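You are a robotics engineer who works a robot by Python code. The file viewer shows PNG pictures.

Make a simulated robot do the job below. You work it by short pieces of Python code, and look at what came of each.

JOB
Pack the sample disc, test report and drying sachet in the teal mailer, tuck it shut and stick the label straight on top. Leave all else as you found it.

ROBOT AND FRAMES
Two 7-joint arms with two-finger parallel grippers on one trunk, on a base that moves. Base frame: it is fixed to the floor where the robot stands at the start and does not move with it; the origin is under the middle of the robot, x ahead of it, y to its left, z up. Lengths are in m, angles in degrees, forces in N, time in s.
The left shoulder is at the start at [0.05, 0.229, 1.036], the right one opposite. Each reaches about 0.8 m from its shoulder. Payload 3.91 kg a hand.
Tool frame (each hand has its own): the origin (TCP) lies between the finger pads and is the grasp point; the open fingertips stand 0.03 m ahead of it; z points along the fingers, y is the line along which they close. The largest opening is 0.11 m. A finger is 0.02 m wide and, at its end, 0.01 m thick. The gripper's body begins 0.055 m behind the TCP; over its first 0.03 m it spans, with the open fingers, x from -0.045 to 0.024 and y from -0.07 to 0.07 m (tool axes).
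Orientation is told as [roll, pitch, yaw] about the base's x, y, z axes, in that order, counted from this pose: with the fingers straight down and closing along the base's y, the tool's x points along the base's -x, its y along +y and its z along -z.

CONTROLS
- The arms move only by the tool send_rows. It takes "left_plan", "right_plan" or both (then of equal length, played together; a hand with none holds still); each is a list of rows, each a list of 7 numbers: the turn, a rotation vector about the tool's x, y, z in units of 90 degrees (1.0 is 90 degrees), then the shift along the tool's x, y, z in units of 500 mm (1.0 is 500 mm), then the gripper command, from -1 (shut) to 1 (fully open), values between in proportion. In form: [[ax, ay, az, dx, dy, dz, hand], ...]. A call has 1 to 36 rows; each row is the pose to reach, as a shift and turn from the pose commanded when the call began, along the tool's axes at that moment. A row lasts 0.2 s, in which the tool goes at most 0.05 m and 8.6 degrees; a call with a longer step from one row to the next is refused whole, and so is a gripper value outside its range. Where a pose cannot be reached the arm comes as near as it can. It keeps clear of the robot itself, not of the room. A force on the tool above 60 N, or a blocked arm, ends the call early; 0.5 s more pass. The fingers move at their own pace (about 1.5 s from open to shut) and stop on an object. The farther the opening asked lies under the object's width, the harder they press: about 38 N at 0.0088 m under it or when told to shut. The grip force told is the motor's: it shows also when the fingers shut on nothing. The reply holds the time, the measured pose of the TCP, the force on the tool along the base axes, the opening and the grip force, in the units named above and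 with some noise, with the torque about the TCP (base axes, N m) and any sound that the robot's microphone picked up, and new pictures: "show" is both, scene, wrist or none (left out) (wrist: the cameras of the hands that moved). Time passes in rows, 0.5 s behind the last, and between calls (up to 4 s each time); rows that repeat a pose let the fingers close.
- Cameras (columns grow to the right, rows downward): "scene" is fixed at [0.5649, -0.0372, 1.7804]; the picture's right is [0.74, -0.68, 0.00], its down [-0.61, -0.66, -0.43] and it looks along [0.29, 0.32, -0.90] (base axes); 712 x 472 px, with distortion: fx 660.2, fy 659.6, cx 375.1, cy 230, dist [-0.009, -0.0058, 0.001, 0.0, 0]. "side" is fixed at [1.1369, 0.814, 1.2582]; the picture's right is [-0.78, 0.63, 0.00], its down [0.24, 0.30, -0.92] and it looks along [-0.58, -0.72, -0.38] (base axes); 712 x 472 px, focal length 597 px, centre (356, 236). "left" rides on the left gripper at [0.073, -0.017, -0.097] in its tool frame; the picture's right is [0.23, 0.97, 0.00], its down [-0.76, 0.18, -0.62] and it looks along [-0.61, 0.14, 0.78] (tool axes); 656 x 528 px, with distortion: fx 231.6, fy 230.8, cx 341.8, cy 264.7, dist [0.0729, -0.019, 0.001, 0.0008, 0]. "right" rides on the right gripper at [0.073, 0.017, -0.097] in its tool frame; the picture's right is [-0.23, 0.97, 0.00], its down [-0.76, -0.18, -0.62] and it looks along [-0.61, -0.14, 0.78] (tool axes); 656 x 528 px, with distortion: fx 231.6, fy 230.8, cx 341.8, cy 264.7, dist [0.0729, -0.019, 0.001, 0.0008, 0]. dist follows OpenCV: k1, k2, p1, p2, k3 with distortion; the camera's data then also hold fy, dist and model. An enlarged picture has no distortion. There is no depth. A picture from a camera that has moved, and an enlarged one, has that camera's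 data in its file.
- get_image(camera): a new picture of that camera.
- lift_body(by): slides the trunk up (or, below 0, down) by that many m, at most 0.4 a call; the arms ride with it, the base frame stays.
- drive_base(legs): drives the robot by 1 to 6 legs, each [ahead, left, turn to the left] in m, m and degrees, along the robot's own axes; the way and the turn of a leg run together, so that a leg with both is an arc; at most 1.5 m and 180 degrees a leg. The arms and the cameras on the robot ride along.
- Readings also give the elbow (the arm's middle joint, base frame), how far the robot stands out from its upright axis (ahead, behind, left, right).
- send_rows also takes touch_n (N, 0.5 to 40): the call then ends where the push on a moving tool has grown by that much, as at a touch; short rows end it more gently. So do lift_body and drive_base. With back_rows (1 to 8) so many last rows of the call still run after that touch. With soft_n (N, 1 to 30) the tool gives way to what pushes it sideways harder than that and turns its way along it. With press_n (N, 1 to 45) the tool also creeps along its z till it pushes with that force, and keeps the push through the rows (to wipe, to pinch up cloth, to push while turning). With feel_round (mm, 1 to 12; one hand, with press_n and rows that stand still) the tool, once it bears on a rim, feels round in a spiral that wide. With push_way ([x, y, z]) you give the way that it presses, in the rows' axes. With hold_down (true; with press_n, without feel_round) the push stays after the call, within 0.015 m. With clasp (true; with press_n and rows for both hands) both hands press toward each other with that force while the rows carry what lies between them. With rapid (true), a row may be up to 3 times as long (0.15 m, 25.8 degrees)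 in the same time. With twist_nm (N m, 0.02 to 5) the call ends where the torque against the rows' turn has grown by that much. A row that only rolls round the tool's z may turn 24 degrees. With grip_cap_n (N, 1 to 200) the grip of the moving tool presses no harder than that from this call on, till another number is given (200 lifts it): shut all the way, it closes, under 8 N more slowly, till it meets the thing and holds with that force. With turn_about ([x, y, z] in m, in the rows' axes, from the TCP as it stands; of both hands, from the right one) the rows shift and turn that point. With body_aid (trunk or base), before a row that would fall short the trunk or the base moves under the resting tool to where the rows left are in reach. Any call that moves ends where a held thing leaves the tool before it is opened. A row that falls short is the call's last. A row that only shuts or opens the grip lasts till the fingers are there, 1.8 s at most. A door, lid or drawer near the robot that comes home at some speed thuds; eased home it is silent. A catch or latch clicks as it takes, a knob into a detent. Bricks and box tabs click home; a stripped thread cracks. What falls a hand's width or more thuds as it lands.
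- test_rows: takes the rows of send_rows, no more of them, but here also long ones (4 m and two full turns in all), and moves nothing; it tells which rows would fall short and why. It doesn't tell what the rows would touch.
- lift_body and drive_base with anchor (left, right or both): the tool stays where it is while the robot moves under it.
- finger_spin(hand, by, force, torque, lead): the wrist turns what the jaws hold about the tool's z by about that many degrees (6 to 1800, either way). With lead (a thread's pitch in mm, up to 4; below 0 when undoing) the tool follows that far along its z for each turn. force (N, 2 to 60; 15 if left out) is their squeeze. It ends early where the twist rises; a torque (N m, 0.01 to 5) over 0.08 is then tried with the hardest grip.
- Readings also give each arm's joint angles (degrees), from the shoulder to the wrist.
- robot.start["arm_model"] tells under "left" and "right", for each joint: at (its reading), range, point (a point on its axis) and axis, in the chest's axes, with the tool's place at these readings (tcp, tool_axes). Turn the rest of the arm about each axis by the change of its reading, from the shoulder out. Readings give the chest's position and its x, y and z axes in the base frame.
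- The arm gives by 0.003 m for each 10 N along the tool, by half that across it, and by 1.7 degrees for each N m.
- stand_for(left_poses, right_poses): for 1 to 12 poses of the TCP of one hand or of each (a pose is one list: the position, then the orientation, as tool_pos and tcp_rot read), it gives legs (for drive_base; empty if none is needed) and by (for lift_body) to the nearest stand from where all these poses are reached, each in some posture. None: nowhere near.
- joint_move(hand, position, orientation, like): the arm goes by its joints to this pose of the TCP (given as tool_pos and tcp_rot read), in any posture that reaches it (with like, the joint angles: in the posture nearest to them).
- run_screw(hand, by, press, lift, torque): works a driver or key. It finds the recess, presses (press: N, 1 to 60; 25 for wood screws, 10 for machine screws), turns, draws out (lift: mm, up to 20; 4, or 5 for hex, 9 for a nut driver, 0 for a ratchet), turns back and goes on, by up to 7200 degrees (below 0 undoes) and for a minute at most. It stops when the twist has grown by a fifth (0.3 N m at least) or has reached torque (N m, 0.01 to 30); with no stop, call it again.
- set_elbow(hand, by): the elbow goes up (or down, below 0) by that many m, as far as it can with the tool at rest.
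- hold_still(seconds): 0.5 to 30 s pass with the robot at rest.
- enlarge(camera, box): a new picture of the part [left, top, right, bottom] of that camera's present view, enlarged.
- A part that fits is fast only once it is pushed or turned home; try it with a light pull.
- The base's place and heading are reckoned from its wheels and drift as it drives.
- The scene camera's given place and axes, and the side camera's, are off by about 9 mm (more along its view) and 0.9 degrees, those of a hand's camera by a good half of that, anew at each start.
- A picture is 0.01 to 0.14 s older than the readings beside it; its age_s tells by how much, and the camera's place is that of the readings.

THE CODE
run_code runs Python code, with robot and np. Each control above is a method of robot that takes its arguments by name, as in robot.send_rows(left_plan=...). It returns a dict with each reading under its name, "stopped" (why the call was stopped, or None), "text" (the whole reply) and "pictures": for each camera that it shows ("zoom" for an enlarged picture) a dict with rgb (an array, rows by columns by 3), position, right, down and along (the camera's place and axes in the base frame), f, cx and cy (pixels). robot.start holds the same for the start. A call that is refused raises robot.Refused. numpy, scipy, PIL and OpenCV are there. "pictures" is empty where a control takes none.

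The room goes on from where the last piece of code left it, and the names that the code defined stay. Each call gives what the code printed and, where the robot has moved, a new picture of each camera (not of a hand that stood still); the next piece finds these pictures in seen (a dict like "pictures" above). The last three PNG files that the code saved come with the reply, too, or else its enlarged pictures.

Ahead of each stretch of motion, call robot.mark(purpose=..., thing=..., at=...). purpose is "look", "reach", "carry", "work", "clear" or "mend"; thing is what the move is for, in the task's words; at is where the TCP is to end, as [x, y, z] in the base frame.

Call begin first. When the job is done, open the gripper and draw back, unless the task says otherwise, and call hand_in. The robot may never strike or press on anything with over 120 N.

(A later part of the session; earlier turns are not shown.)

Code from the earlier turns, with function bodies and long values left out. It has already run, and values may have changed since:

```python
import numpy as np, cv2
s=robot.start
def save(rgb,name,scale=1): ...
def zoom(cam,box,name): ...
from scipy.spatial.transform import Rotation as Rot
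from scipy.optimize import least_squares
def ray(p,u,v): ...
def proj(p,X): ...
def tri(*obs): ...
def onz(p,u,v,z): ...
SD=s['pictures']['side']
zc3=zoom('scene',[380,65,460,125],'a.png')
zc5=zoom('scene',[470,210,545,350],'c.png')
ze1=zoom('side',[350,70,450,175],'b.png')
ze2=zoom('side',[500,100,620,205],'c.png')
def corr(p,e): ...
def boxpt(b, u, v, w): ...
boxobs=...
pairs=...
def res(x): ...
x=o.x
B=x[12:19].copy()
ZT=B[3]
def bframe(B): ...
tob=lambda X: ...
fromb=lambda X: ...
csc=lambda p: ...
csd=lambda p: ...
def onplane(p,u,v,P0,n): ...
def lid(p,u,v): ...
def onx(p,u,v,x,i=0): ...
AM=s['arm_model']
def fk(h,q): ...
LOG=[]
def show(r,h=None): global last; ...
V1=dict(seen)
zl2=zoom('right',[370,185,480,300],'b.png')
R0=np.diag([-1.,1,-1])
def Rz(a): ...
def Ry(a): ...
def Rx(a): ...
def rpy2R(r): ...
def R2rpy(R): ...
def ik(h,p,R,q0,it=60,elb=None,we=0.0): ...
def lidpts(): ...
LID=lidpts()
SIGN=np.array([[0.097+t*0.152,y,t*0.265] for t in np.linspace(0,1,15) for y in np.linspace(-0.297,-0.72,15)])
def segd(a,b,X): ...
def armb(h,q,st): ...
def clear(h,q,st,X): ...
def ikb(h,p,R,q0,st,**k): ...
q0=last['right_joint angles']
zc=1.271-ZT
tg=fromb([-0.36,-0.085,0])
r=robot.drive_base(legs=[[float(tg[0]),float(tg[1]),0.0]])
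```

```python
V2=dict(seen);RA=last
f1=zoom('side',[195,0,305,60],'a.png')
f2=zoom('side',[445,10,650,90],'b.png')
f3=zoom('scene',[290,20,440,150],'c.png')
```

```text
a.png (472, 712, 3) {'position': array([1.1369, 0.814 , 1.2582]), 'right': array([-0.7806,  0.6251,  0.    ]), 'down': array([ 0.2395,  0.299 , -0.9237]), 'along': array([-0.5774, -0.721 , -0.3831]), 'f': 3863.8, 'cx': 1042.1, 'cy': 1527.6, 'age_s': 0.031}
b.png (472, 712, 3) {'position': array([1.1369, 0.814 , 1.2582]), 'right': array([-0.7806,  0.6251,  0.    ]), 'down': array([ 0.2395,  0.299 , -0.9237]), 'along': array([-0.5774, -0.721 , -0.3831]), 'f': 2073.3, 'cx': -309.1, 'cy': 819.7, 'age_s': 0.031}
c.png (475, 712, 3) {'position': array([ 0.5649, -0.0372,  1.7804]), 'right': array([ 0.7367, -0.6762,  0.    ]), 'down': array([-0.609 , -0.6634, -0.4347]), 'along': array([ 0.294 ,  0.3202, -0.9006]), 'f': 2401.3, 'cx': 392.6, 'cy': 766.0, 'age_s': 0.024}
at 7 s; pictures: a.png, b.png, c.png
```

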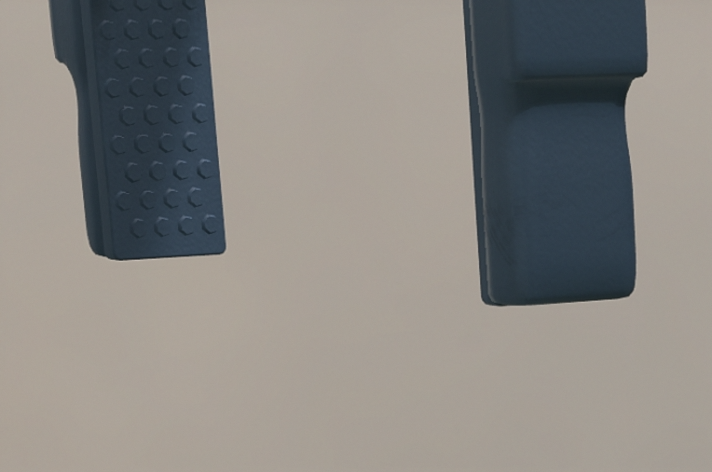

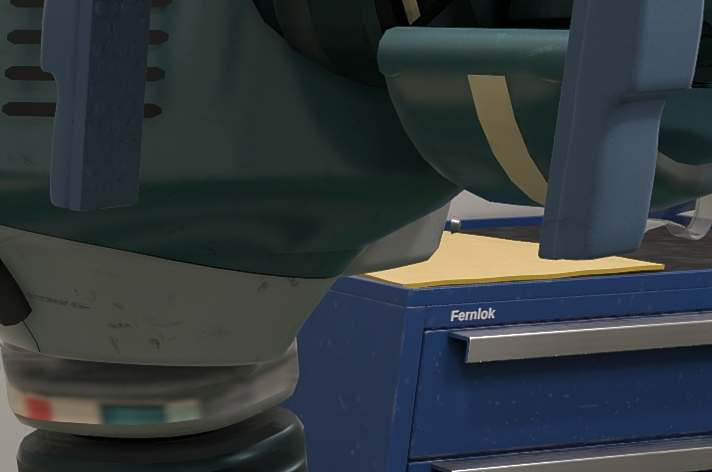

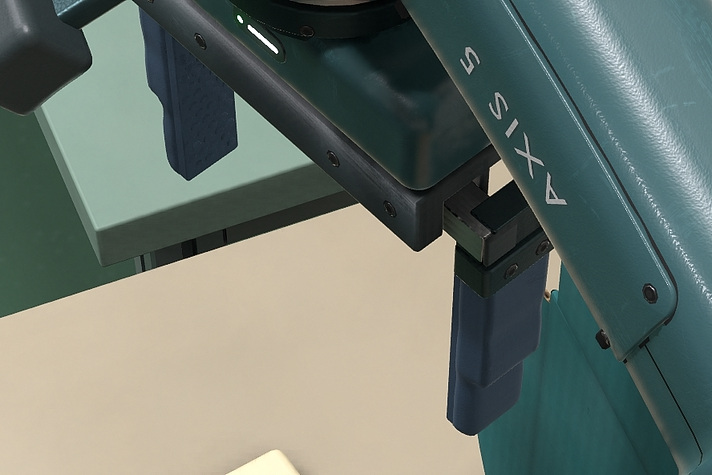

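```python
def zoom(cam,box,name):
    r=robot.enlarge(camera=cam,box=[int(b) for b in box])
    p=r['pictures']['zoom']; save(p['rgb'],name);return p
g1=zoom('right',[160,0,450,215],'a.png')
g2=zoom('right',[300,110,480,310],'b.png')
g3=zoom('right',[95,150,295,310],'c.png')
```

```text
at 7 s; pictures: a.png, b.png, c.png
```

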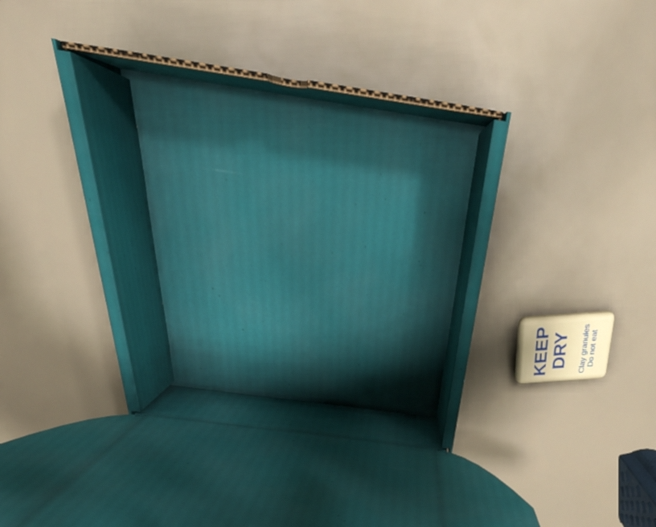

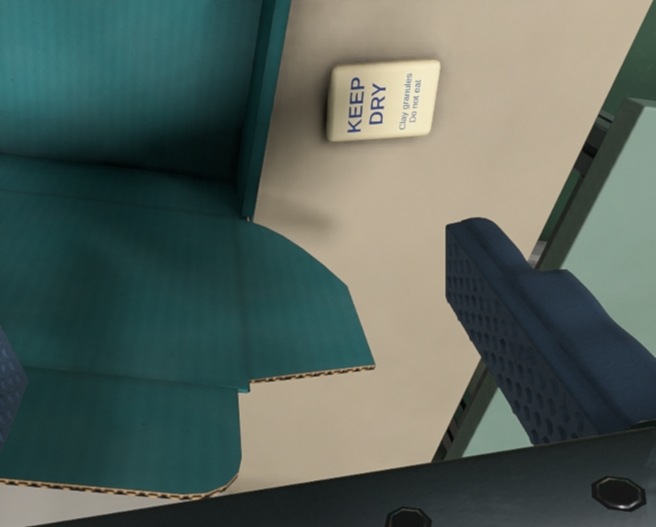

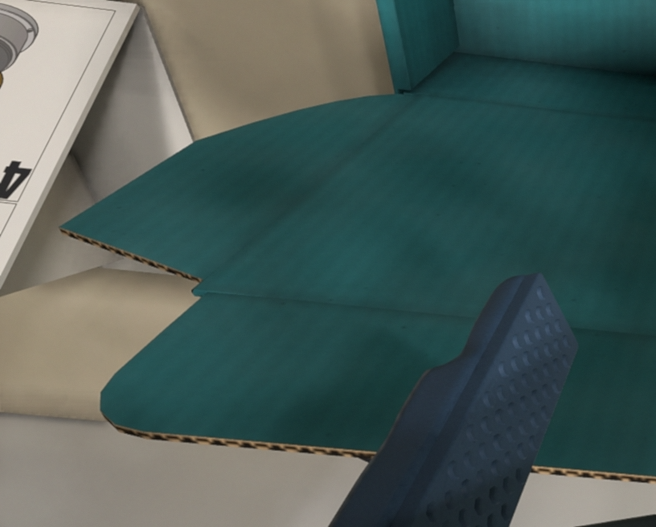

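```python
h1=zoom('left',[140,65,380,235],'a.png')
h2=zoom('left',[380,210,470,290],'b.png')
h3=zoom('right',[410,175,500,255],'c.png')
```

```text
at 7 s; pictures: a.png, b.png, c.png
```

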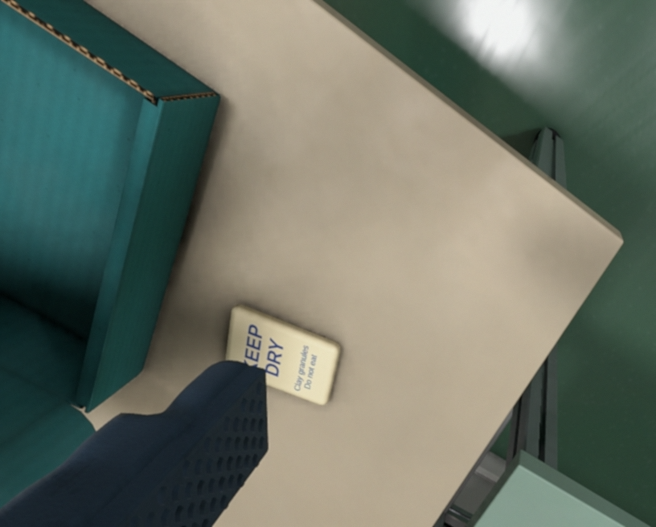

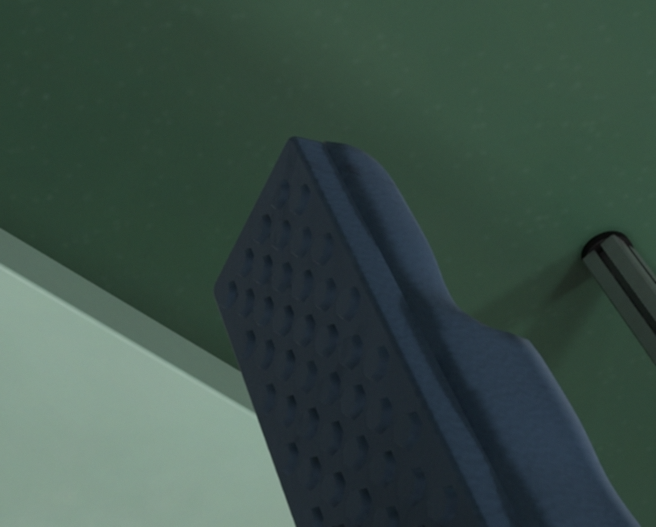

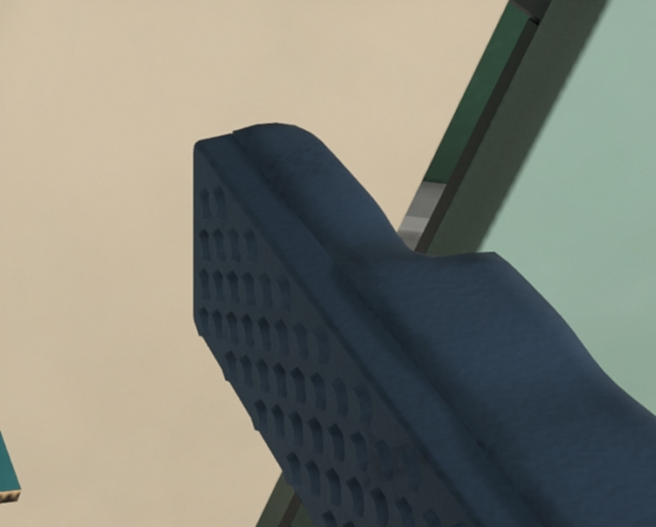

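```python
def camR(p):return np.stack([p['right'],p['down'],p['along']],1)
def tool(r,h):return np.array(r[h+'_tool_pos']),rpy2R(r[h+'_tcp_rot'])
NOM={}
for h in('left','right'):
    ps=[];Rs=[]
    for r_,V in[(s,s['pictures']),(LOG[0],V1),(RA,V2)]:
        t,R=tool(r_,h);ps.append(R.T@(V[h]['position']-t));Rs.append(R.T@camR(V[h]))
    print(h,np.array(ps))
    NOM[h]=Rot.from_matrix(np.array(Rs)).mean().as_matrix()
Mr=np.diag([1,-1,1.]);Mc=np.diag([-1,1,1.])
Rm=Rot.from_matrix(np.array([NOM['right'],Mr@NOM['left']@Mc])).mean().as_matrix()
NOM={'right':(np.array([0.073,0.017,-0.097]),Rm),'left':(np.array([0.073,-0.017,-0.097]),Mr@Rm@Mc)};print(NOM)
def setcam(p,t,R):
    q=dict(p);q['position']=t;q['right'],q['down'],q['along']=R.T;return q
def wcorr(p,e):
    R=camR(p);return setcam(p,np.array(p['position'])+R@e[:3],R@Rot.from_rotvec(e[3:]).as_matrix())
STC={0:np.zeros(3),'A':np.array([0.426,0.249,0])}
def drift(d,k):
    R=Rz(np.degrees(d[2]));c=STC[k];return R,c-R@c+np.array([d[0],d[1],0])
class BA:
    def __init__(s):s.v={};s.pr={};s.f=[]
    def add(s,n,x0,sig=None):
        s.v[n]=np.array(x0,float)
        if sig is not None:s.pr[n]=(np.array(x0,float),np.array(sig,float)*np.ones(len(x0)))
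    def solve(s,verbose=True):
        ks=list(s.v);ix=np.cumsum([0]+[len(s.v[k]) for k in ks])
        un=lambda x:{k:x[ix[i]:ix[i+1]] for i,k in enumerate(ks)}
        def res(x):
            v=un(x);return np.concatenate([np.atleast_1d(f(v)) for n,f in s.f]+[(v[k]-m)/g for k,(m,g) in s.pr.items()])
        o=least_squares(res,np.concatenate([s.v[k] for k in ks]),method='lm' if True else 'trf',x_scale=0.001)
        s.v=un(o.x.copy());s.sd=un(np.sqrt(np.diag(np.linalg.pinv(o.jac.T@o.jac))))
        if verbose:
            print('cost',o.cost*2,len(o.fun),len(o.x))
            for n,f in s.f:
                r=np.atleast_1d(f(s.v))
                if np.abs(r).max()>2:print('  big',n,r.round(1))
ba=BA();d2r=np.radians
ba.add('sc',np.zeros(6),[.006]*3+[d2r(.55)]*3);ba.add('sd',np.zeros(6),[.006]*3+[d2r(.55)]*3)
for h in('left','right'):ba.add(h,np.zeros(6),[.0035]*3+[d2r(.35)]*3)
ba.add('dA',np.zeros(3),[.01,.01,d2r(1)]);ba.add('B',B);ba.add('fing',[.01,.055,.03],[.0004,.0005,.0004])
def getcam(v,c,p,st=0,nz=None):
    if c in('sc','sd'):return corr(p,v[c])
    q=wcorr(p,v[c])
    if nz:q=corr(q,v[nz])
    if st!=0:
        R,t=drift(v['d'+st],st);q=setcam(q,R@q['position']+t,R@camR(q))
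    return q
def obs(n,c,p,uv,Xf,st=0,nz=None,sig=None):
    if nz and nz not in ba.v:ba.add(nz,np.zeros(6),[.0006]*3+[d2r(.07)]*3)
    sg=sig or max(1.2,p['f']*0.0005)
    ba.f.append((n,lambda v:(proj(getcam(v,c,p,st,nz),Xf(v))[0]-uv)/sg))
bp=lambda *k:(lambda v:boxpt(v['B'],*k))
fp=lambda n:(lambda v:v[n])
def fing(r_,h,sx,sy,st,nz):
    t,R=tool(r_,h)
    if nz not in ba.v:ba.add(nz,np.zeros(3),.0006)
    def f(v):
        X=t+R@((v['fing']+[0,r_[h+'_width']/2-.055,0])*[sx,sy,1])+v[nz]
        if st!=0:
            Rd,td=drift(v['d'+st],st);X=Rd@X+td
        return X
    return f
for c,p,uv,k in boxobs:obs('box'+c+str(k),c,p,uv,bp(*k))
for i,(a,b) in enumerate(pairs):
    ba.add('p%d'%i,x[19+3*i:22+3*i]);obs('p%d'%i,'sc',a[0],a[1],fp('p%d'%i));obs('p%d'%i,'sd',b[0],b[1],fp('p%d'%i))
for p,uv,r_,h,sx,sy,st,c in [(ze1,(227,363),s,'right',-1,-1,0,'sd'),(ze1,(262,357),s,'right',1,-1,0,'sd'),(ze1,(413,418),s,'right',-1,1,0,'sd'),(ze2,(162,348),s,'left',-1,-1,0,'sd'),(ze2,(195,339),s,'left',1,-1,0,'sd'),(ze2,(437,421),s,'left',-1,1,0,'sd'),
  (f1,(117,260),RA,'right',-1,-1,'A','sd'),(f1,(227,253),RA,'right',1,-1,'A','sd'),(f1,(481,303),RA,'right',-1,1,'A','sd'),(f2,(80,210),RA,'left',-1,-1,'A','sd'),(f2,(138,205),RA,'left',1,-1,'A','sd'),(f2,(539,256),RA,'left',-1,1,'A','sd'),
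  (f3,(189,182),RA,'right',1,1,'A','sc'),(f3,(238,146),RA,'right',-1,1,'A','sc'),(f3,(446,416),RA,'right',1,-1,'A','sc')]:
    obs('fing%s%s%d%d%s'%(c,h,sx,sy,st),c,p,uv,fing(r_,h,sx,sy,st,'t'+h+str(st)))
for h,p,uv,sx,sy in [('right',h3,(194,143),1,1),('right',h3,(194,323),-1,1),('right',g3,(540,272),1,-1),('right',g3,(578,346),-1,-1),('left',h2,(292,136),1,1),('left',h2,(214,289),-1,1),('left',h1,(266,368),1,-1),('left',h1,(268,449),-1,-1)]:
    obs('own'+h+str((sx,sy)),h,setcam(p,*NOM[h]),uv,lambda v,sx=sx,sy=sy:v['fing']*[sx,sy,1],sig=p['f']*0.002)
for uv,k in[((52,38),(-1,-1,1)),((511,113),(-1,1,1)),((129,414),(1,-1,1)),((451,454),(1,1,1))]:obs('g1'+str(k),'right',g1,uv,bp(*k),'A','nrA')
for uv,k in[((163,102),(-1,1,1)),((220,96),(-1,1,0)),((86,412),(1,1,1)),((144,372),(1,1,0))]:obs('h1'+str(k),'left',h1,uv,bp(*k),'A','nlA')
for uv,k in[((275,306),(-1,-1,1)),((243,224),(-1,-1,0))]:obs('zl2'+str(k),'right',zl2,uv,bp(*k),0,'nr0')
for n,a,b,X in[('wL1',(g2,(374,365)),(zc3,(173,87)),[.097,.175,.24]),('wL2',(g2,(347,286)),(zc3,(154,380)),[.097,.175,.16]),('wR1',(g3,(59,227)),(zc5,(416,381)),[.097,-.175,.24]),('wR2',(g3,(194,141)),(zc5,(368,450)),[.097,-.175,.16]),('wL0',(g2,(250,380)),(zc3,(341,299)),[.097,.11,.26]),('tR0',(g3,(202,296)),(zc5,(338,154)),[.097,-.107,.27])]:
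    ba.add(n,fromb(X));obs(n,'right',a[0],a[1],fp(n),'A','nrA');obs(n+'sc','sc',b[0],b[1],fp(n))
ba.solve()
for k in('sc','sd','left','right','dA','B','fing'):print(k,ba.v[k],ba.sd[k])
B=ba.v['B'];ZT=B[3];BO,BR=bframe(B);ESC=ba.v['sc'];ESD=ba.v['sd']
for k in('wL1','wL2','wR1','wR2','wL0','tR0','p0','p1','p2','p3','p4'):print(k,tob(ba.v[k]))
```

```text
left [[ 0.0725 -0.0148 -0.0963]
 [ 0.0724 -0.0178 -0.0992]
 [ 0.0738 -0.0174 -0.0974]]
right [[ 0.0712  0.0175 -0.0978]
 [ 0.0727  0.0173 -0.0979]
 [ 0.0728  0.0194 -0.0963]]
{'right': (array([ 0.073,  0.017, -0.097]), array([[-0.2273, -0.7619, -0.6066],
       [ 0.9738, -0.1767, -0.143 ],
       [ 0.0018, -0.6232,  0.7821]])), 'left': (array([ 0.073, -0.017, -0.097]), array([[ 0.2273, -0.7619, -0.6066],
       [ 0.9738,  0.1767,  0.143 ],
       [-0.0018, -0.6232,  0.7821]]))}
cost 76.29155828647524 192 100
sc [-0.005  -0.0009 -0.0089 -0.0084 -0.0029 -0.0011] [0.0018 0.0021 0.0023 0.0026 0.0019 0.0034]
sd [ 0.0012  0.0045 -0.0036 -0.0077 -0.0036 -0.0046] [0.0029 0.0024 0.0009 0.0011 0.0013 0.003 ]
left [ 0.0068  0.0052 -0.0026  0.0038 -0.002  -0.0101] [0.0005 0.0005 0.0007 0.003  0.0027 0.002 ]
right [-0.0016  0.0025 -0.0105 -0.0063 -0.0111 -0.0001] [0.0006 0.0005 0.0007 0.0024 0.0031 0.002 ]
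dA [-0.0029 -0.0014 -0.0037] [0.0014 0.0014 0.0036]
B [ 0.7959  0.2065 -0.3579  0.8618  0.1994  0.2485  0.0733] [0.0013 0.0014 0.0034 0.001  0.0005 0.0007 0.0005]
fing [0.0096 0.0556 0.0301] [0.0001 0.0002 0.0004]
wL1 [0.0979 0.1753 0.2366]
wL2 [0.0977 0.1756 0.1565]
wR1 [ 0.0976 -0.176   0.2365]
wR2 [ 0.0977 -0.1759  0.1576]
wL0 [0.0989 0.1135 0.2575]
tR0 [ 0.0981 -0.1078  0.2687]
p0 [0.0497 0.1884 0.0115]
p1 [0.0176 0.2048 0.0158]
p2 [0.0109 0.2292 0.0117]
p3 [0.2442 0.0918 0.0159]
p4 [ 0.2668 -0.0093  0.0163]
at 7 s; pictures: none, as the robot has not moved
```

```python
from scipy.interpolate import PchipInterpolator,CubicSpline
from scipy.spatial.transform import Slerp,RotationSpline
ST='A'
def DR():return drift(ba.v['d'+ST],ST)
def b2o(p,R=None):
    Rd,td=DR();P=Rd.T@(fromb(p)-td)
    return P if R is None else (P,Rd.T@BR@R)
def o2b(P,R=None):
    Rd,td=DR();p=tob(Rd@np.array(P)+td)
    return p if R is None else (p,BR.T@Rd@R)
def wc(h,p):return getcam(ba.v,h,p,ST)
def stand(r=None):
    r=r or last;p,R=o2b(r['chest position'],np.array(r['chest axes']).T);return [*p,np.degrees(np.arctan2(R[1,0],R[0,0]))]
CMD={};GR={'left':1.,'right':1.}
def sync(h,r=None):
    r=r or last;t,R=tool(r,h);CMD[h]=(t,R)
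sync('left');sync('right')
def cur(h):return o2b(*CMD[h])
gw=lambda w:float(np.clip(w/0.055-1,-1,1))
def curve(h,wps):
    # wps: list of (p,R,g) in box frame; returns f(u),u in 0..1 at even pace, and its length in rows at full pace
    p0,R0_=cur(h);P=[p0];Rs=[R0_];G=[GR[h]]
    for p,R,g in wps:P.append(np.array(p,float));Rs.append(Rs[-1] if R is None else R);G.append(G[-1] if g is None else g)
    P=np.array(P);rot=Rot.from_matrix(np.array(Rs))
    d=np.maximum(np.linalg.norm(np.diff(P,axis=0),axis=1)/0.05,np.degrees((rot[:-1].inv()*rot[1:]).magnitude())/8.6)+1e-3
    u=np.r_[0,np.cumsum(d)];L=u[-1];u/=L
    fpos=PchipInterpolator(u,P);fr=Slerp(u,rot)
    return (lambda t:(fpos(t),fr(np.clip(t,0,1)).as_matrix(),float(np.interp(t,u,G)))),L
def ease(n,a=0.2):
    t=(np.arange(n)+.5)/n;v=np.minimum(1,np.minimum(0.35+t/a*.65,0.3+(1-t)/a*.7));return np.cumsum(v)/v.sum()
def steps(h,poses):
    pp=[cur(h)]+[q[:2] for q in poses]
    return max(np.linalg.norm(b[0]-a[0]) for a,b in zip(pp,pp[1:])),max(np.degrees(Rot.from_matrix(a[1].T@b[1]).magnitude()) for a,b in zip(pp,pp[1:]))
def plan(sp=0.9,nmin=1,**hw):
    fs={h:curve(h,w) for h,w in hw.items()};n=max(nmin,int(max(L for f,L in fs.values())/sp))
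    while True:
        out={h:[f(u) for u in ease(n)] for h,(f,L) in fs.items()}
        if all(steps(h,o)[0]<=0.0495*sp and steps(h,o)[1]<=8.5*sp for h,o in out.items()):return out
        n+=1
def rows(h,poses):
    t0,Rc=CMD[h];out=[]
    for p,R,g in poses:
        P,RR=b2o(p,R);out.append([float(a) for a in [*(Rot.from_matrix(Rc.T@RR).as_rotvec()/(np.pi/2)),*(Rc.T@(P-t0)/0.5),np.clip(g,-1,1)]])
    return out
def test(pl):
    n=len(next(iter(pl.values())));idx=np.unique(np.linspace(0,n-1,min(n,36)).round().astype(int))
    print(n,'rows:',robot.test_rows(**{h+'_plan':rows(h,[p[i] for i in idx]) for h,p in pl.items()})['text'])
def sim(pl,X=None,every=2,q0=None,st=None):
    st=st or stand();X=X or [LID,SIGN]
    for h,ps in pl.items():
        q=np.array((q0 or {}).get(h,last[h+'_joint angles']))
        for i,(p,R,g) in enumerate(ps):
            q,e=ikb(h,p,R,q,st)
            if i%every==0 or i==len(ps)-1:print(h,i,np.round(p,3),q.round(0),round(e,4),'elb',armb(h,q,st)[2][3].round(2),[round(float(clear(h,q,st,x)),3) for x in X])
    return q
def brief(r,hs):
    print('t',r['time'],'stopped:',r['stopped'])
    known=('time','left_','right_','trunk','robot x','stands','chest')
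    for l in r['text'].split('\n'):
        if not l.startswith(known):print('  >>',l)
    for h in hs:
        p,R=o2b(*tool(r,h));print(h,'p',p,'rpy',R2rpy(R).round(1),'F',(BR.T@np.array(r[h+'_wrist_force'])).round(1),'T',(BR.T@np.array(r[h+'_wrist_torque'])).round(2),'w',r[h+'_width'],'gf',r[h+'_grip_force']);print('    q',r[h+'_joint angles'],'elb',o2b(r[h+'_elbow']).round(3))
    print('stand',np.round(stand(r),3))
def go(pl,purpose,thing,**kw):
    global last
    h0=next(iter(pl));robot.mark(purpose=purpose,thing=thing,at=[float(a) for a in b2o(pl[h0][-1][0])])
    n=len(pl[h0]);k=-(-n//36);cuts=np.linspace(0,n,k+1).round().astype(int)
    for a,b in zip(cuts,cuts[1:]):
        r=robot.send_rows(**{h+'_plan':rows(h,p[a:b]) for h,p in pl.items()},**kw);last=r;LOG.append(r)
        for h,p in pl.items():
            CMD[h]=b2o(*p[b-1][:2]);GR[h]=p[b-1][2]
            if r['stopped'] or 'press_n' in kw or 'soft_n' in kw or np.linalg.norm(tool(r,h)[0]-CMD[h][0])>0.012:sync(h,r)
        if r['stopped']:break
    brief(r,pl);return r
DC=np.array([0.351,-0.1815]);psi=-75
def dgrasp(c,psi,z):
    y=Rz(psi)@[0,1,0];return np.array([c[0],c[1],z])-0.0475*y
pl=plan(right=[([0.03,-0.07,0.385],Rz(-10)@R0,None),([0.12,-0.19,0.365],Rz(-45)@R0,None),([0.25,-0.195,0.28],Rz(psi)@R0,gw(.083)),(dgrasp(DC,psi,0.135),None,None)])
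sim(pl);test(pl)
```

```text
right 0 [0.014 0.066 0.38 ] [ 97.   9. -69.  89. -83. 112. -94.] 0.0 elb [ 0.06 -0.21  0.46] [0.103, 0.223]
right 2 [0.018 0.009 0.383] [ 96.  18. -67.  99. -79. 114. -82.] 0.0 elb [ 0.07 -0.26  0.45] [0.104, 0.201]
right 4 [ 0.028 -0.06   0.385] [ 96.  31. -65. 109. -75. 115. -70.] 0.0 elb [ 0.07 -0.33  0.44] [0.1, 0.194]
right 6 [ 0.051 -0.125  0.382] [ 96.  44. -64. 113. -73. 115. -63.] 0.0 elb [ 0.05 -0.4   0.44] [0.09, 0.203]
right 8 [ 0.095 -0.179  0.372] [ 94.  53. -66. 110. -77. 115. -62.] 0.0 elb [ 0.03 -0.44  0.43] [0.094, 0.214]
right 10 [ 0.149 -0.192  0.354] [ 93.  54. -68. 101. -84. 113. -59.] 0.0 elb [ 0.03 -0.44  0.42] [0.096, 0.176]
right 12 [ 0.22  -0.195  0.309] [ 89.  49. -72.  85. -92. 107. -57.] 0.0 elb [ 0.04 -0.42  0.41] [0.107, 0.117]
right 14 [ 0.268 -0.195  0.251] [ 85.  45. -75.  73. -97. 100. -58.] 0.0 elb [ 0.05 -0.4   0.39] [0.117, 0.076]
right 16 [ 0.295 -0.195  0.181] [  79.   41.  -77.   63. -100.   92.  -64.] 0.0 elb [ 0.06 -0.38  0.37] [0.114, 0.058]
right 18 [ 0.305 -0.194  0.135] [  76.   38.  -78.   56. -101.   86.  -67.] 0.0 elb [ 0.06 -0.36  0.35] [0.118, 0.041]
19 rows: every row is in reach
at 7 s; pictures: scene, side
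```

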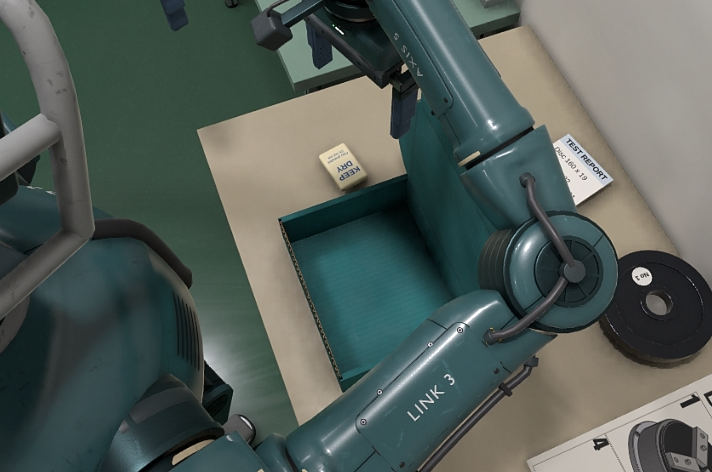

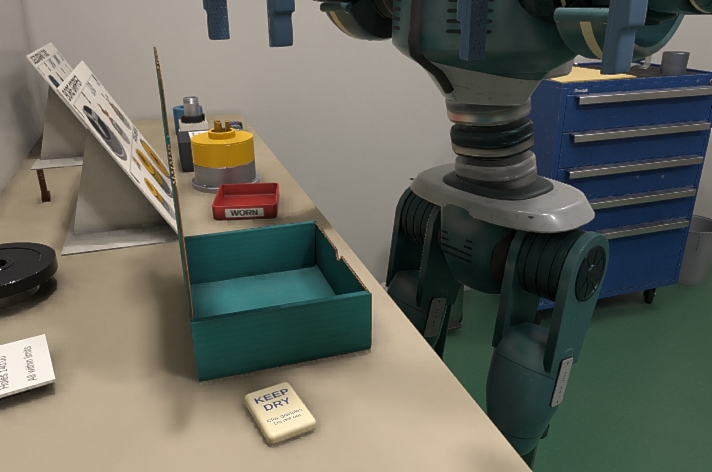

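```python
X,e=tri((wc('right',V2['right']),50,308),(csd(SD),55,92));print(tob(X),e)
psi=-102
wp=[([0.03,-0.07,0.385],Rz(-12)@R0,None),([0.12,-0.18,0.372],Rz(-52)@R0,None),([0.25,-0.178,0.29],Rz(-92)@R0,gw(.083)),(dgrasp(DC,psi,0.135),Rz(psi)@R0,None)]
sim(plan(right=wp+[(dgrasp(DC,psi,0.057),None,None)]))
pl=plan(right=wp)
```

```text
[ 0.2458 -0.3032  0.2574] [0.00024366870591639213, 0.00024366870591634968]
right 0 [0.014 0.069 0.379] [ 97.   8. -69.  88. -83. 112. -94.] 0.0 elb [ 0.06 -0.21  0.46] [0.103, 0.224]
right 2 [0.016 0.027 0.382] [ 97.  15. -68.  97. -80. 113. -85.] 0.0 elb [ 0.07 -0.24  0.45] [0.104, 0.206]
right 4 [ 0.022 -0.026  0.384] [ 96.  25. -66. 105. -77. 114. -74.] 0.0 elb [ 0.07 -0.29  0.45] [0.103, 0.195]
right 6 [ 0.032 -0.078  0.385] [ 96.  34. -64. 111. -74. 115. -64.] 0.0 elb [ 0.07 -0.35  0.44] [0.099, 0.196]
right 8 [ 0.055 -0.127  0.383] [ 96.  44. -65. 113. -74. 115. -59.] 0.0 elb [ 0.05 -0.4   0.44] [0.09, 0.204]
right 10 [ 0.089 -0.167  0.378] [ 96.  51. -66. 110. -76. 115. -56.] 0.0 elb [ 0.04 -0.43  0.44] [0.092, 0.214]
right 12 [ 0.125 -0.18   0.371] [ 95.  52. -68. 104. -80. 114. -51.] 0.0 elb [ 0.03 -0.44  0.43] [0.095, 0.205]
right 14 [ 0.168 -0.18   0.353] [ 94.  50. -70.  95. -85. 112. -46.] 0.0 elb [ 0.04 -0.43  0.43] [0.097, 0.174]
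right 16 [ 0.215 -0.179  0.324] [ 92.  47. -73.  85. -91. 108. -42.] 0.0 elb [ 0.05 -0.41  0.42] [0.095, 0.138]
right 18 [ 0.253 -0.178  0.285] [ 89.  44. -75.  75. -95. 103. -36.] 0.0 elb [ 0.06 -0.39  0.41] [0.094, 0.109]
right 20 [ 0.287 -0.174  0.219] [ 83.  39. -77.  65. -98.  95. -38.] 0.0 elb [ 0.06 -0.37  0.38] [0.108, 0.086]
right 22 [ 0.304 -0.172  0.143] [  77.   35.  -79.   55. -101.   87.  -38.] 0.0 elb [ 0.06 -0.35  0.35] [0.112, 0.057]
right 24 [ 0.305 -0.172  0.09 ] [  73.   32.  -80.   51. -102.   81.  -40.] 0.0 elb [ 0.06 -0.34  0.33] [0.086, 0.035]
right 26 [ 0.305 -0.172  0.057] [  70.   30.  -80.   46. -102.   78.  -42.] 0.0 elb [ 0.06 -0.33  0.32] [0.071, 0.032]
at 7 s; pictures: none, as the robot has not moved
```

```python
r=go(pl,'reach','sample disc')
k1=zoom('right',[210,130,470,340],'a.png')
```

```text
t 11.8 stopped: None
  >> right joints allow a turn about the tool's z of: [210.0, -130.0]
right p [ 0.3044 -0.1719  0.1343] rpy [  -0.    -0.3 -101.8] F [ 0.9 -0.6  0.3] T [ 0.01 -0.01 -0.01] w 0.0835 gf 0.0
    q [84.3, 34.7, -96.8, 54.2, -88.0, 79.4, -38.4] elb [ 0.065 -0.347  0.379]
stand [-0.364 -0.091  0.409 20.29 ]
at 12 s; pictures: scene, right, side, a.png
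```

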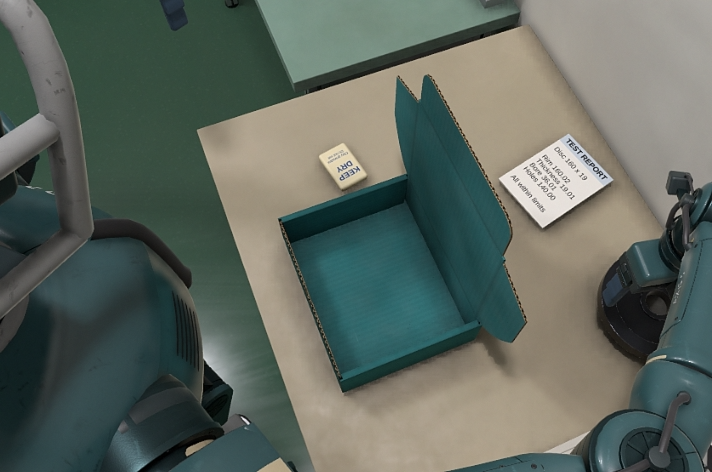

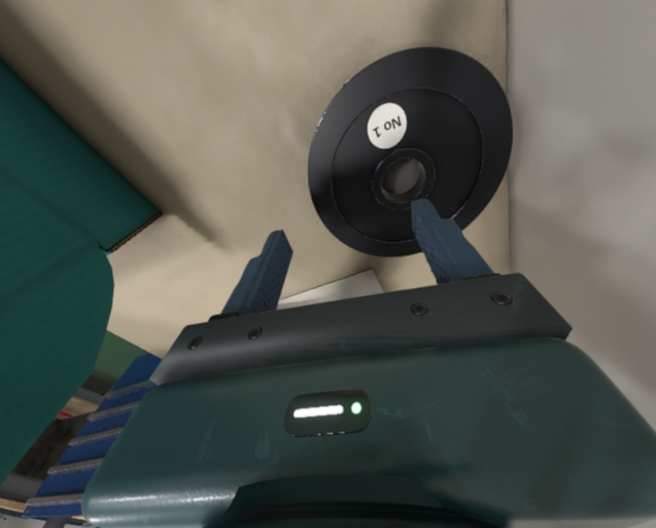

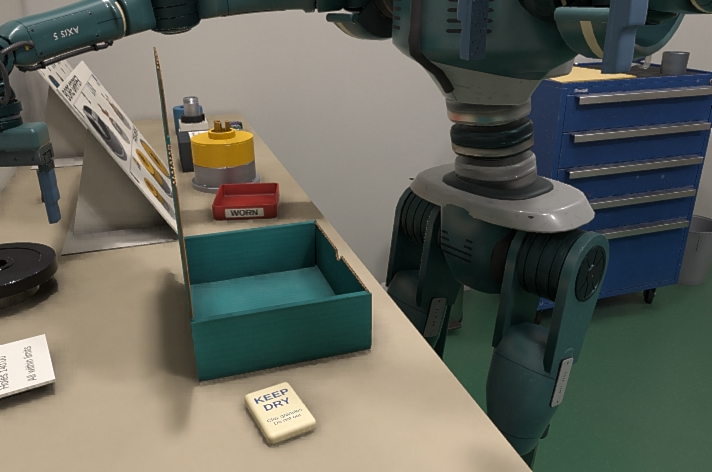

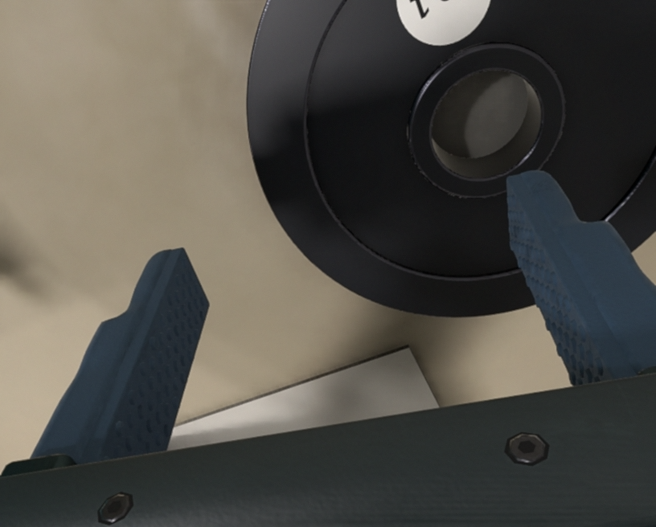

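```python
from scipy.ndimage import map_coordinates,gaussian_filter
def wcc(h,p):
    t,R=CMD[h];return wc(h,setcam(p,t+R@NOM[h][0],R@NOM[h][1]))
def edgefit(cam,X,Nrm,rng=12,sign=1):
    g=gaussian_filter(cam['rgb'].astype(float).mean(2),0.8);out=[]
    for x_,n_ in zip(X,Nrm):
        a=proj(cam,x_)[0];d=proj(cam,x_+n_*0.001)[0]-a;d/=np.linalg.norm(d)
        ts=np.arange(-rng,rng,.25);pts=a+np.outer(ts,d)
        if pts.min()<1 or (pts[:,0]>g.shape[1]-2).any() or (pts[:,1]>g.shape[0]-2).any():continue
        v=np.gradient(map_coordinates(g,[pts[:,1],pts[:,0]],order=3,prefilter=False))*sign;i=v.argmax()
        if v[i]>2:out.append(pts[i]+0.5)
    return np.array(out)
k2=zoom('right',[280,20,540,280],'a.png')
for cam in (wc('right',k2),wcc('right',k2)):
    an=np.linspace(0,2*np.pi,60,endpoint=False);N=np.c_[np.cos(an),np.sin(an),0*an]
    E=edgefit(cam,fromb([*DC,0.043])+0.08*N,N,rng=25)
    o=least_squares(lambda c:np.array([np.linalg.norm(tob(onz(cam,u,v,ZT+c[2]))[:2]-c[:2])-0.08 for u,v in E]),[*DC,0.043],loss='cauchy',f_scale=0.0005)
    print(len(E),o.x,np.median(np.abs(o.fun)))
cam=wcc('right',k1)
print([tob(onz(cam,u,v,ZT+o.x[2])) for u,v in [(430,130),(543,118),(494,68),(478,180)]])
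```

```text
56 [ 0.3513 -0.1828  0.0432] 5.243044770208288e-05
56 [ 0.3515 -0.1827  0.0432] 6.485925447406032e-05
[array([ 0.3342, -0.1757,  0.0432]), array([ 0.3694, -0.188 ,  0.0432]), array([ 0.3591, -0.1658,  0.0432]), array([ 0.3436, -0.1999,  0.0432])]
at 12 s; pictures: a.png
```

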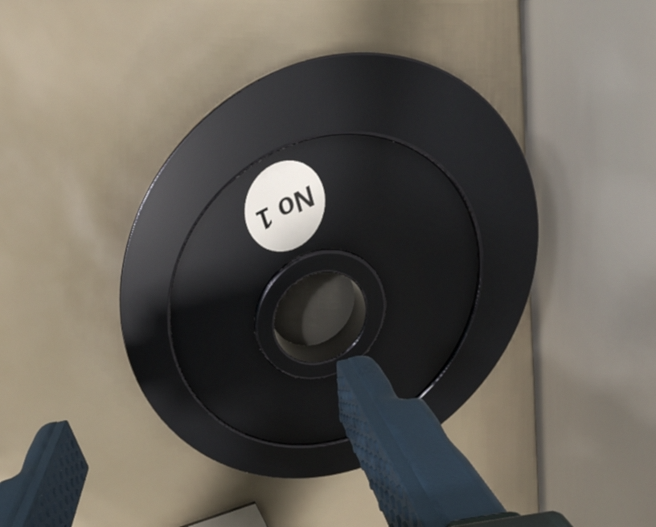

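```python
DC=np.array([0.3514,-0.1828])
pl=plan(sp=0.5,right=[(dgrasp(DC,psi,0.0565),None,None)])
r=go(pl,'reach','sample disc')
if not r['stopped'] and np.linalg.norm(r['right_wrist_force'])<4:
    r=go({'right':[(*cur('right'),-1)]},'reach','sample disc')
```

```text
t 13.0 stopped: None
  >> right joints allow a turn about the tool's z of: [210.0, -130.0]
right p [ 0.3039 -0.1706  0.0564] rpy [   0.    -0.2 -101.8] F [ 0.6 -0.3 -0.2] T [-0.03 -0.   -0.02] w 0.0835 gf 0.1
    q [76.3, 30.2, -97.1, 45.9, -88.9, 71.9, -41.9] elb [ 0.065 -0.325  0.341]
stand [-0.364 -0.09   0.409 20.29 ]
t 14.1 stopped: None
  >> right joints allow a turn about the tool's z of: [210.0, -130.0]
right p [ 0.3028 -0.172   0.0568] rpy [  -0.1   -0.3 -102.1] F [-1.2 -1.8  0.1] T [-0.15  0.15 -0.11] w 0.0646 gf 38.1
    q [76.2, 30.3, -97.1, 45.8, -88.9, 71.9, -41.7] elb [ 0.065 -0.325  0.341]
stand [-0.364 -0.091  0.409 20.284]
at 14 s; pictures: scene, right, side
```

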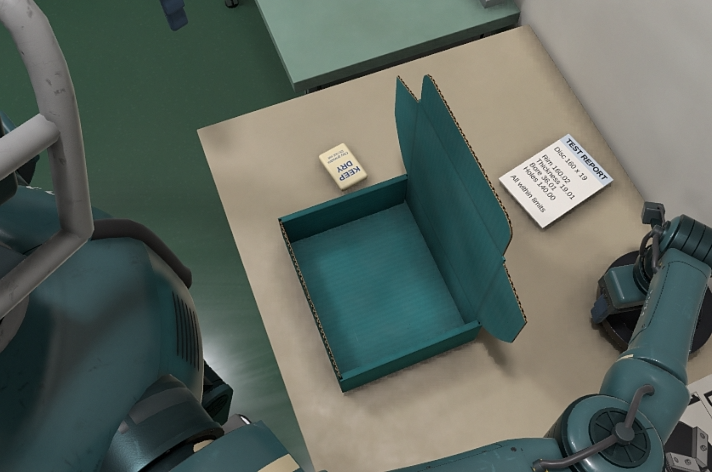

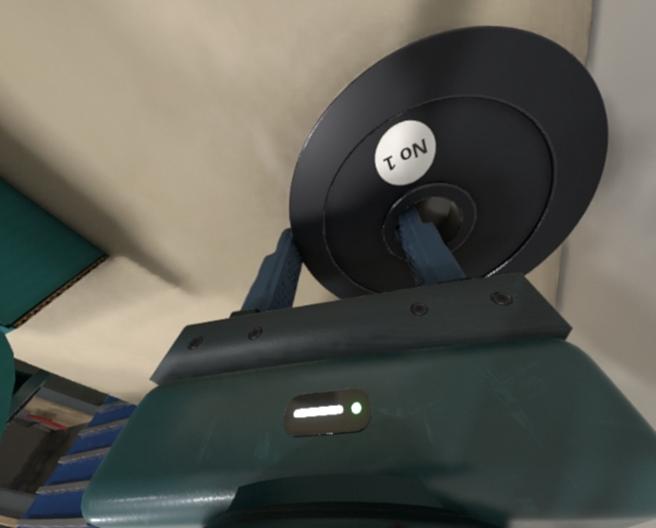

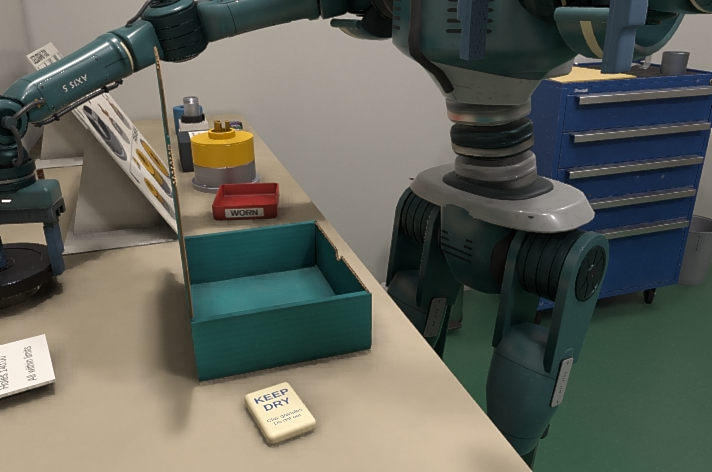

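```python
def dw(x,y,z,ps):return (dgrasp([x,y],ps,z),Rz(ps)@R0,None)
def discclear(pl):
    out=[]
    for p,R,g in pl['right']:
        c=p+0.0475*R[:,1]-[0,0,0.024];d=[]
        for X in(LID,SIGN):
            a=np.maximum(np.linalg.norm(X[:,:2]-c[:2],axis=1)-0.08,0);b=np.maximum(np.abs(X[:,2]-c[2])-0.012,0);d.append(np.hypot(a,b).min())
        out.append(d)
    return np.array(out).T.round(3)
carry=[dw(0.33,-0.185,0.23,-100),dw(0.26,-0.205,0.335,-95),dw(0.12,-0.225,0.345,-70),dw(0.005,-0.17,0.325,-50),dw(-0.02,-0.06,0.24,-40),dw(0.003,0,0.135,-40)]
pl=plan(sp=0.8,right=[dw(0.35,-0.183,0.09,-102)]+carry+[dw(0.01,0,0.036,-40)]);sim(pl);print(discclear(pl));test(pl)
r=go(plan(sp=0.3,right=[dw(0.350,-0.183,0.09,-102)]),'carry','sample disc')
```

```text
right 0 [ 0.305 -0.173  0.07 ] [ 78.  31. -97.  48. -89.  73. -41.] 0.0 elb [ 0.06 -0.33  0.35] [0.085, 0.034]
right 2 [ 0.302 -0.173  0.107] [ 81.  34. -97.  53. -89.  76. -39.] 0.0 elb [ 0.07 -0.34  0.37] [0.105, 0.045]
right 4 [ 0.297 -0.174  0.158] [ 87.  37. -96.  59. -88.  82. -36.] 0.0 elb [ 0.06 -0.36  0.39] [0.109, 0.074]
right 6 [ 0.286 -0.176  0.22 ] [ 93.  40. -95.  65. -87.  88. -35.] 0.0 elb [ 0.06 -0.38  0.42] [0.107, 0.084]
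right 8 [ 0.26  -0.184  0.286] [ 99.  44. -93.  74. -85.  95. -33.] 0.0 elb [ 0.05 -0.4   0.45] [0.1, 0.105]
right 10 [ 0.217 -0.199  0.334] [105.  51. -91.  85. -81. 101. -29.] 0.0 elb [ 0.03 -0.43  0.46] [0.105, 0.134]
right 12 [ 0.16  -0.221  0.341] [107.  59. -89. 100. -79. 103. -33.] 0.0 elb [ 0.01 -0.47  0.46] [0.11, 0.148]
right 14 [ 0.093 -0.24   0.345] [108.  68. -87. 116. -74. 105. -36.] 0.0 elb [-0.02 -0.51  0.45] [0.102, 0.172]
right 16 [ 0.023 -0.231  0.341] [110.  71. -85. 130. -69. 104. -35.] 0.0 elb [-0.03 -0.52  0.45] [0.105, 0.221]
right 18 [-0.031 -0.201  0.325] [110.  65. -84. 140. -66.  99. -33.] 0.0 elb [-0.01 -0.5   0.46] [0.096, 0.267]
right 20 [-0.045 -0.152  0.292] [105.  54. -87. 140. -73.  93. -28.] 0.0 elb [ 0.03 -0.44  0.46] [0.078, 0.238]
right 22 [-0.051 -0.098  0.242] [ 99.  41. -93. 136. -84.  87. -25.] 0.0 elb [ 0.06 -0.38  0.45] [0.082, 0.204]
right 24 [-0.04  -0.056  0.189] [ 92.  32. -99. 127. -93.  83. -25.] 0.0 elb [ 0.07 -0.33  0.42] [0.071, 0.175]
right 26 [-0.027 -0.036  0.132] [  86.   28. -104.  120. -101.   78.  -27.] 0.0 elb [ 0.07 -0.31  0.39] [0.053, 0.155]
right 28 [-0.023 -0.036  0.084] [  81.   27. -108.  116. -107.   74.  -28.] 0.0 elb [ 0.07 -0.31  0.36] [0.051, 0.145]
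right 30 [-0.021 -0.036  0.048] [  78.   26. -110.  112. -111.   71.  -28.] 0.0 elb [ 0.07 -0.31  0.34] [0.044, 0.138]
right 31 [-0.021 -0.036  0.036] [  76.   26. -111.  111. -112.   70.  -29.] 0.0 elb [ 0.06 -0.3   0.34] [0.041, 0.136]
[[0.173 0.171 0.17  0.167 0.164 0.16  0.153 0.144 0.129 0.116 0.104 0.088 0.072 0.062 0.052 0.042 0.034 0.035 0.038 0.031 0.031 0.036 0.039 0.037 0.029 0.021
  0.016 0.014 0.014 0.029 0.045 0.057]
 [0.151 0.143 0.133 0.122 0.108 0.092 0.076 0.059 0.041 0.031 0.036 0.038 0.042 0.05  0.068 0.094 0.129 0.162 0.185 0.197 0.21  0.224 0.236 0.242 0.247 0.25
  0.246 0.24  0.235 0.232 0.23  0.229]]
32 rows: every row is in reach
t 15.1 stopped: None
  >> right joints allow a turn about the tool's z of: [210.0, -130.0]
right p [ 0.3006 -0.1726  0.09  ] rpy [  -0.6    0.1 -101.8] F [ 1.2  0.5 -8.3] T [ 0.1   0.43 -0.02] w 0.0646 gf 37.1
    q [79.6, 33.0, -96.6, 51.0, -88.6, 75.2, -39.7] elb [ 0.065 -0.337  0.36 ]
stand [-0.363 -0.09   0.409 20.29 ]
at 15 s; pictures: scene, right, side
```

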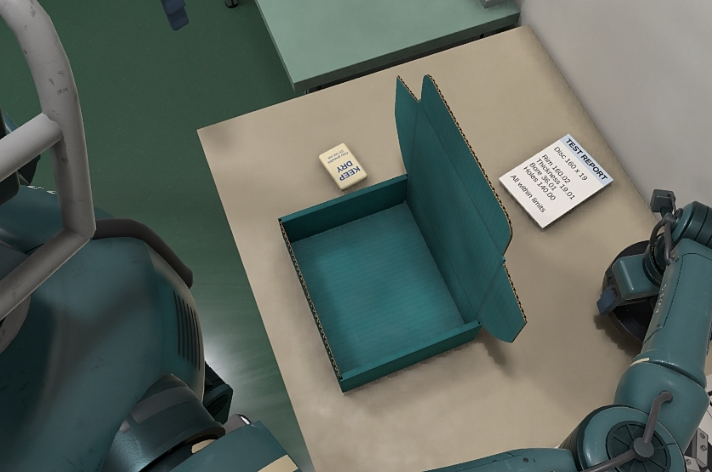

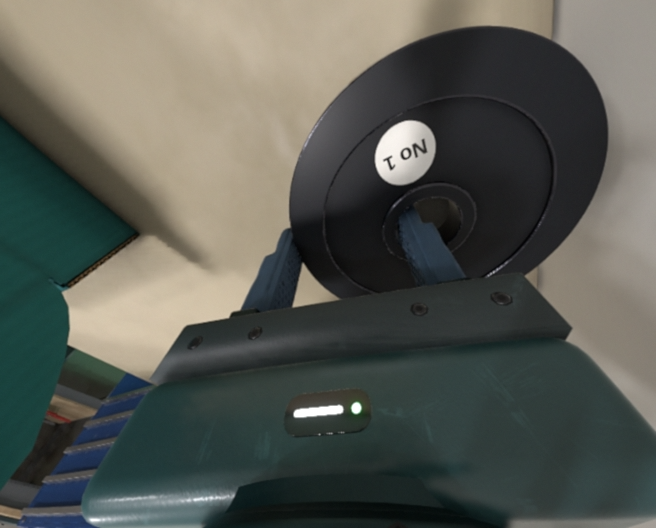

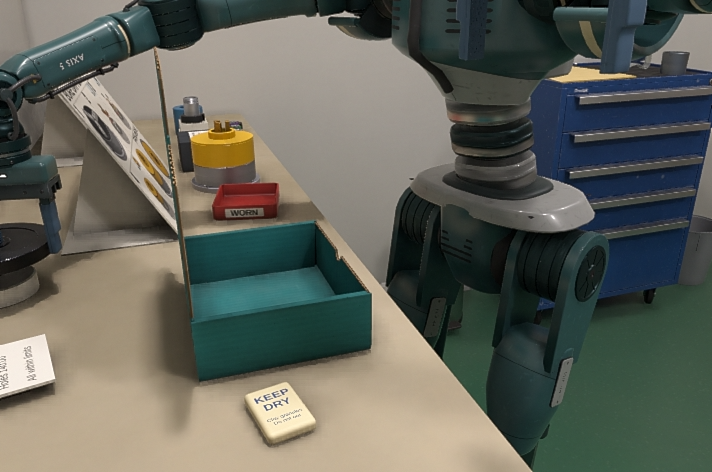

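```python
carry=[dw(0.335,-0.185,0.23,-100),dw(0.26,-0.203,0.345,-95),dw(0.12,-0.23,0.355,-70),dw(0.003,-0.175,0.33,-50),dw(-0.022,-0.06,0.24,-38),dw(0.0,0,0.135,-35)]
pl=plan(sp=0.75,right=carry);test(pl)
r=go(pl,'carry','sample disc')
k2=zoom('right',[100,0,620,330],'a.png')
```

```text
30 rows: every row is in reach
t 21.6 stopped: None
  >> right joints allow a turn about the tool's z of: [210.0, -140.0]
right p [-0.0277 -0.04    0.1341] rpy [ -0.6  -0.4 -35.1] F [-0.4 -0.  -8.7] T [-0.35  0.26  0.01] w 0.0648 gf 38.2
    q [87.7, 28.3, -104.9, 120.4, -99.7, 78.0, -31.2] elb [ 0.07  -0.313  0.394]
stand [-0.364 -0.09   0.411 20.29 ]
at 22 s; pictures: scene, right, side, a.png
```

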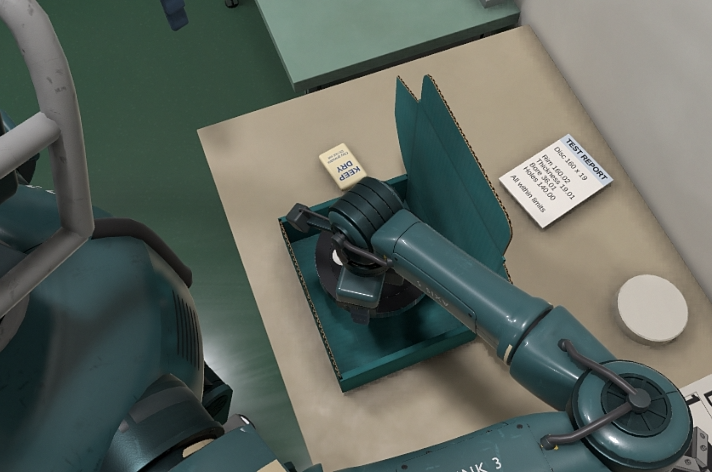

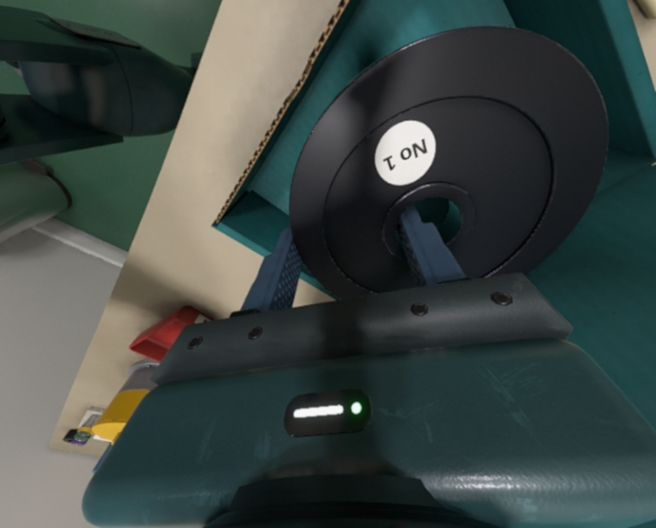

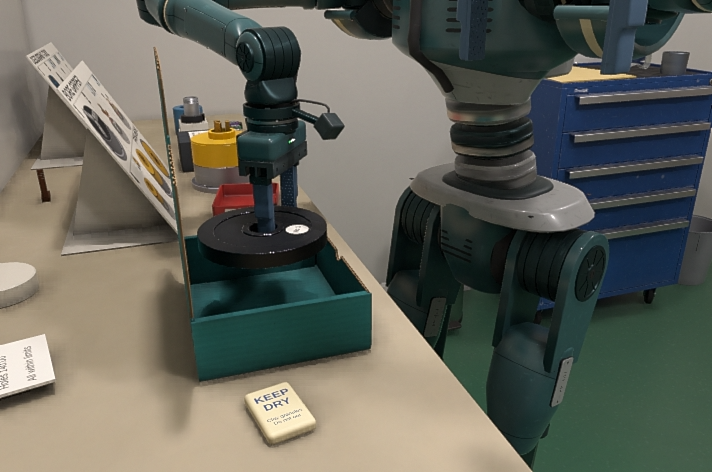

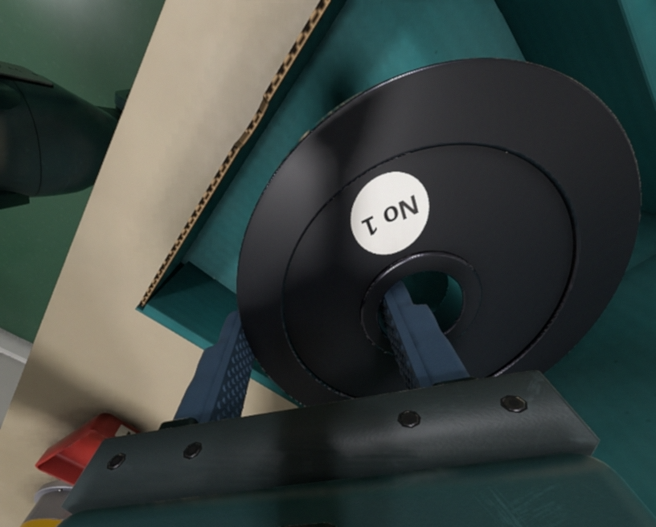

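```python
print(tob(onz(wc('right',k2),136,308,ZT+B[6])))
r=go(plan(sp=0.6,right=[dw(0.009,0,0.09,-35),dw(0.011,0,0.043,-35)]),'carry','sample disc')
r=go(plan(sp=0.08,right=[dw(0.011,0,0.033,-35)]),'carry','sample disc',touch_n=4)
```

```text
[-0.0988 -0.1238  0.0733]
t 22.8 stopped: None
  >> right joints allow a turn about the tool's z of: [240.0, -140.0]
right p [-0.0181 -0.0371  0.0423] rpy [ -0.3  -0.1 -35.2] F [ 0.3  0.1 -8.7] T [-0.34  0.23  0.03] w 0.0648 gf 37.9
    q [77.8, 26.5, -111.1, 111.3, -110.8, 70.3, -34.0] elb [ 0.064 -0.305  0.343]
stand [-0.364 -0.09   0.411 20.29 ]
t 23.7 stopped: None
  >> right joints allow a turn about the tool's z of: [250.0, -140.0]
right p [-0.0182 -0.0391  0.0327] rpy [ -0.1   0.1 -35.2] F [ 0.3  0.  -8.3] T [-0.35  0.23 -0.02] w 0.0648 gf 37.6
    q [76.5, 26.5, -111.7, 110.3, -112.1, 69.2, -34.3] elb [ 0.065 -0.305  0.335]
stand [-0.364 -0.09   0.411 20.29 ]
at 24 s; pictures: scene, right, side
```

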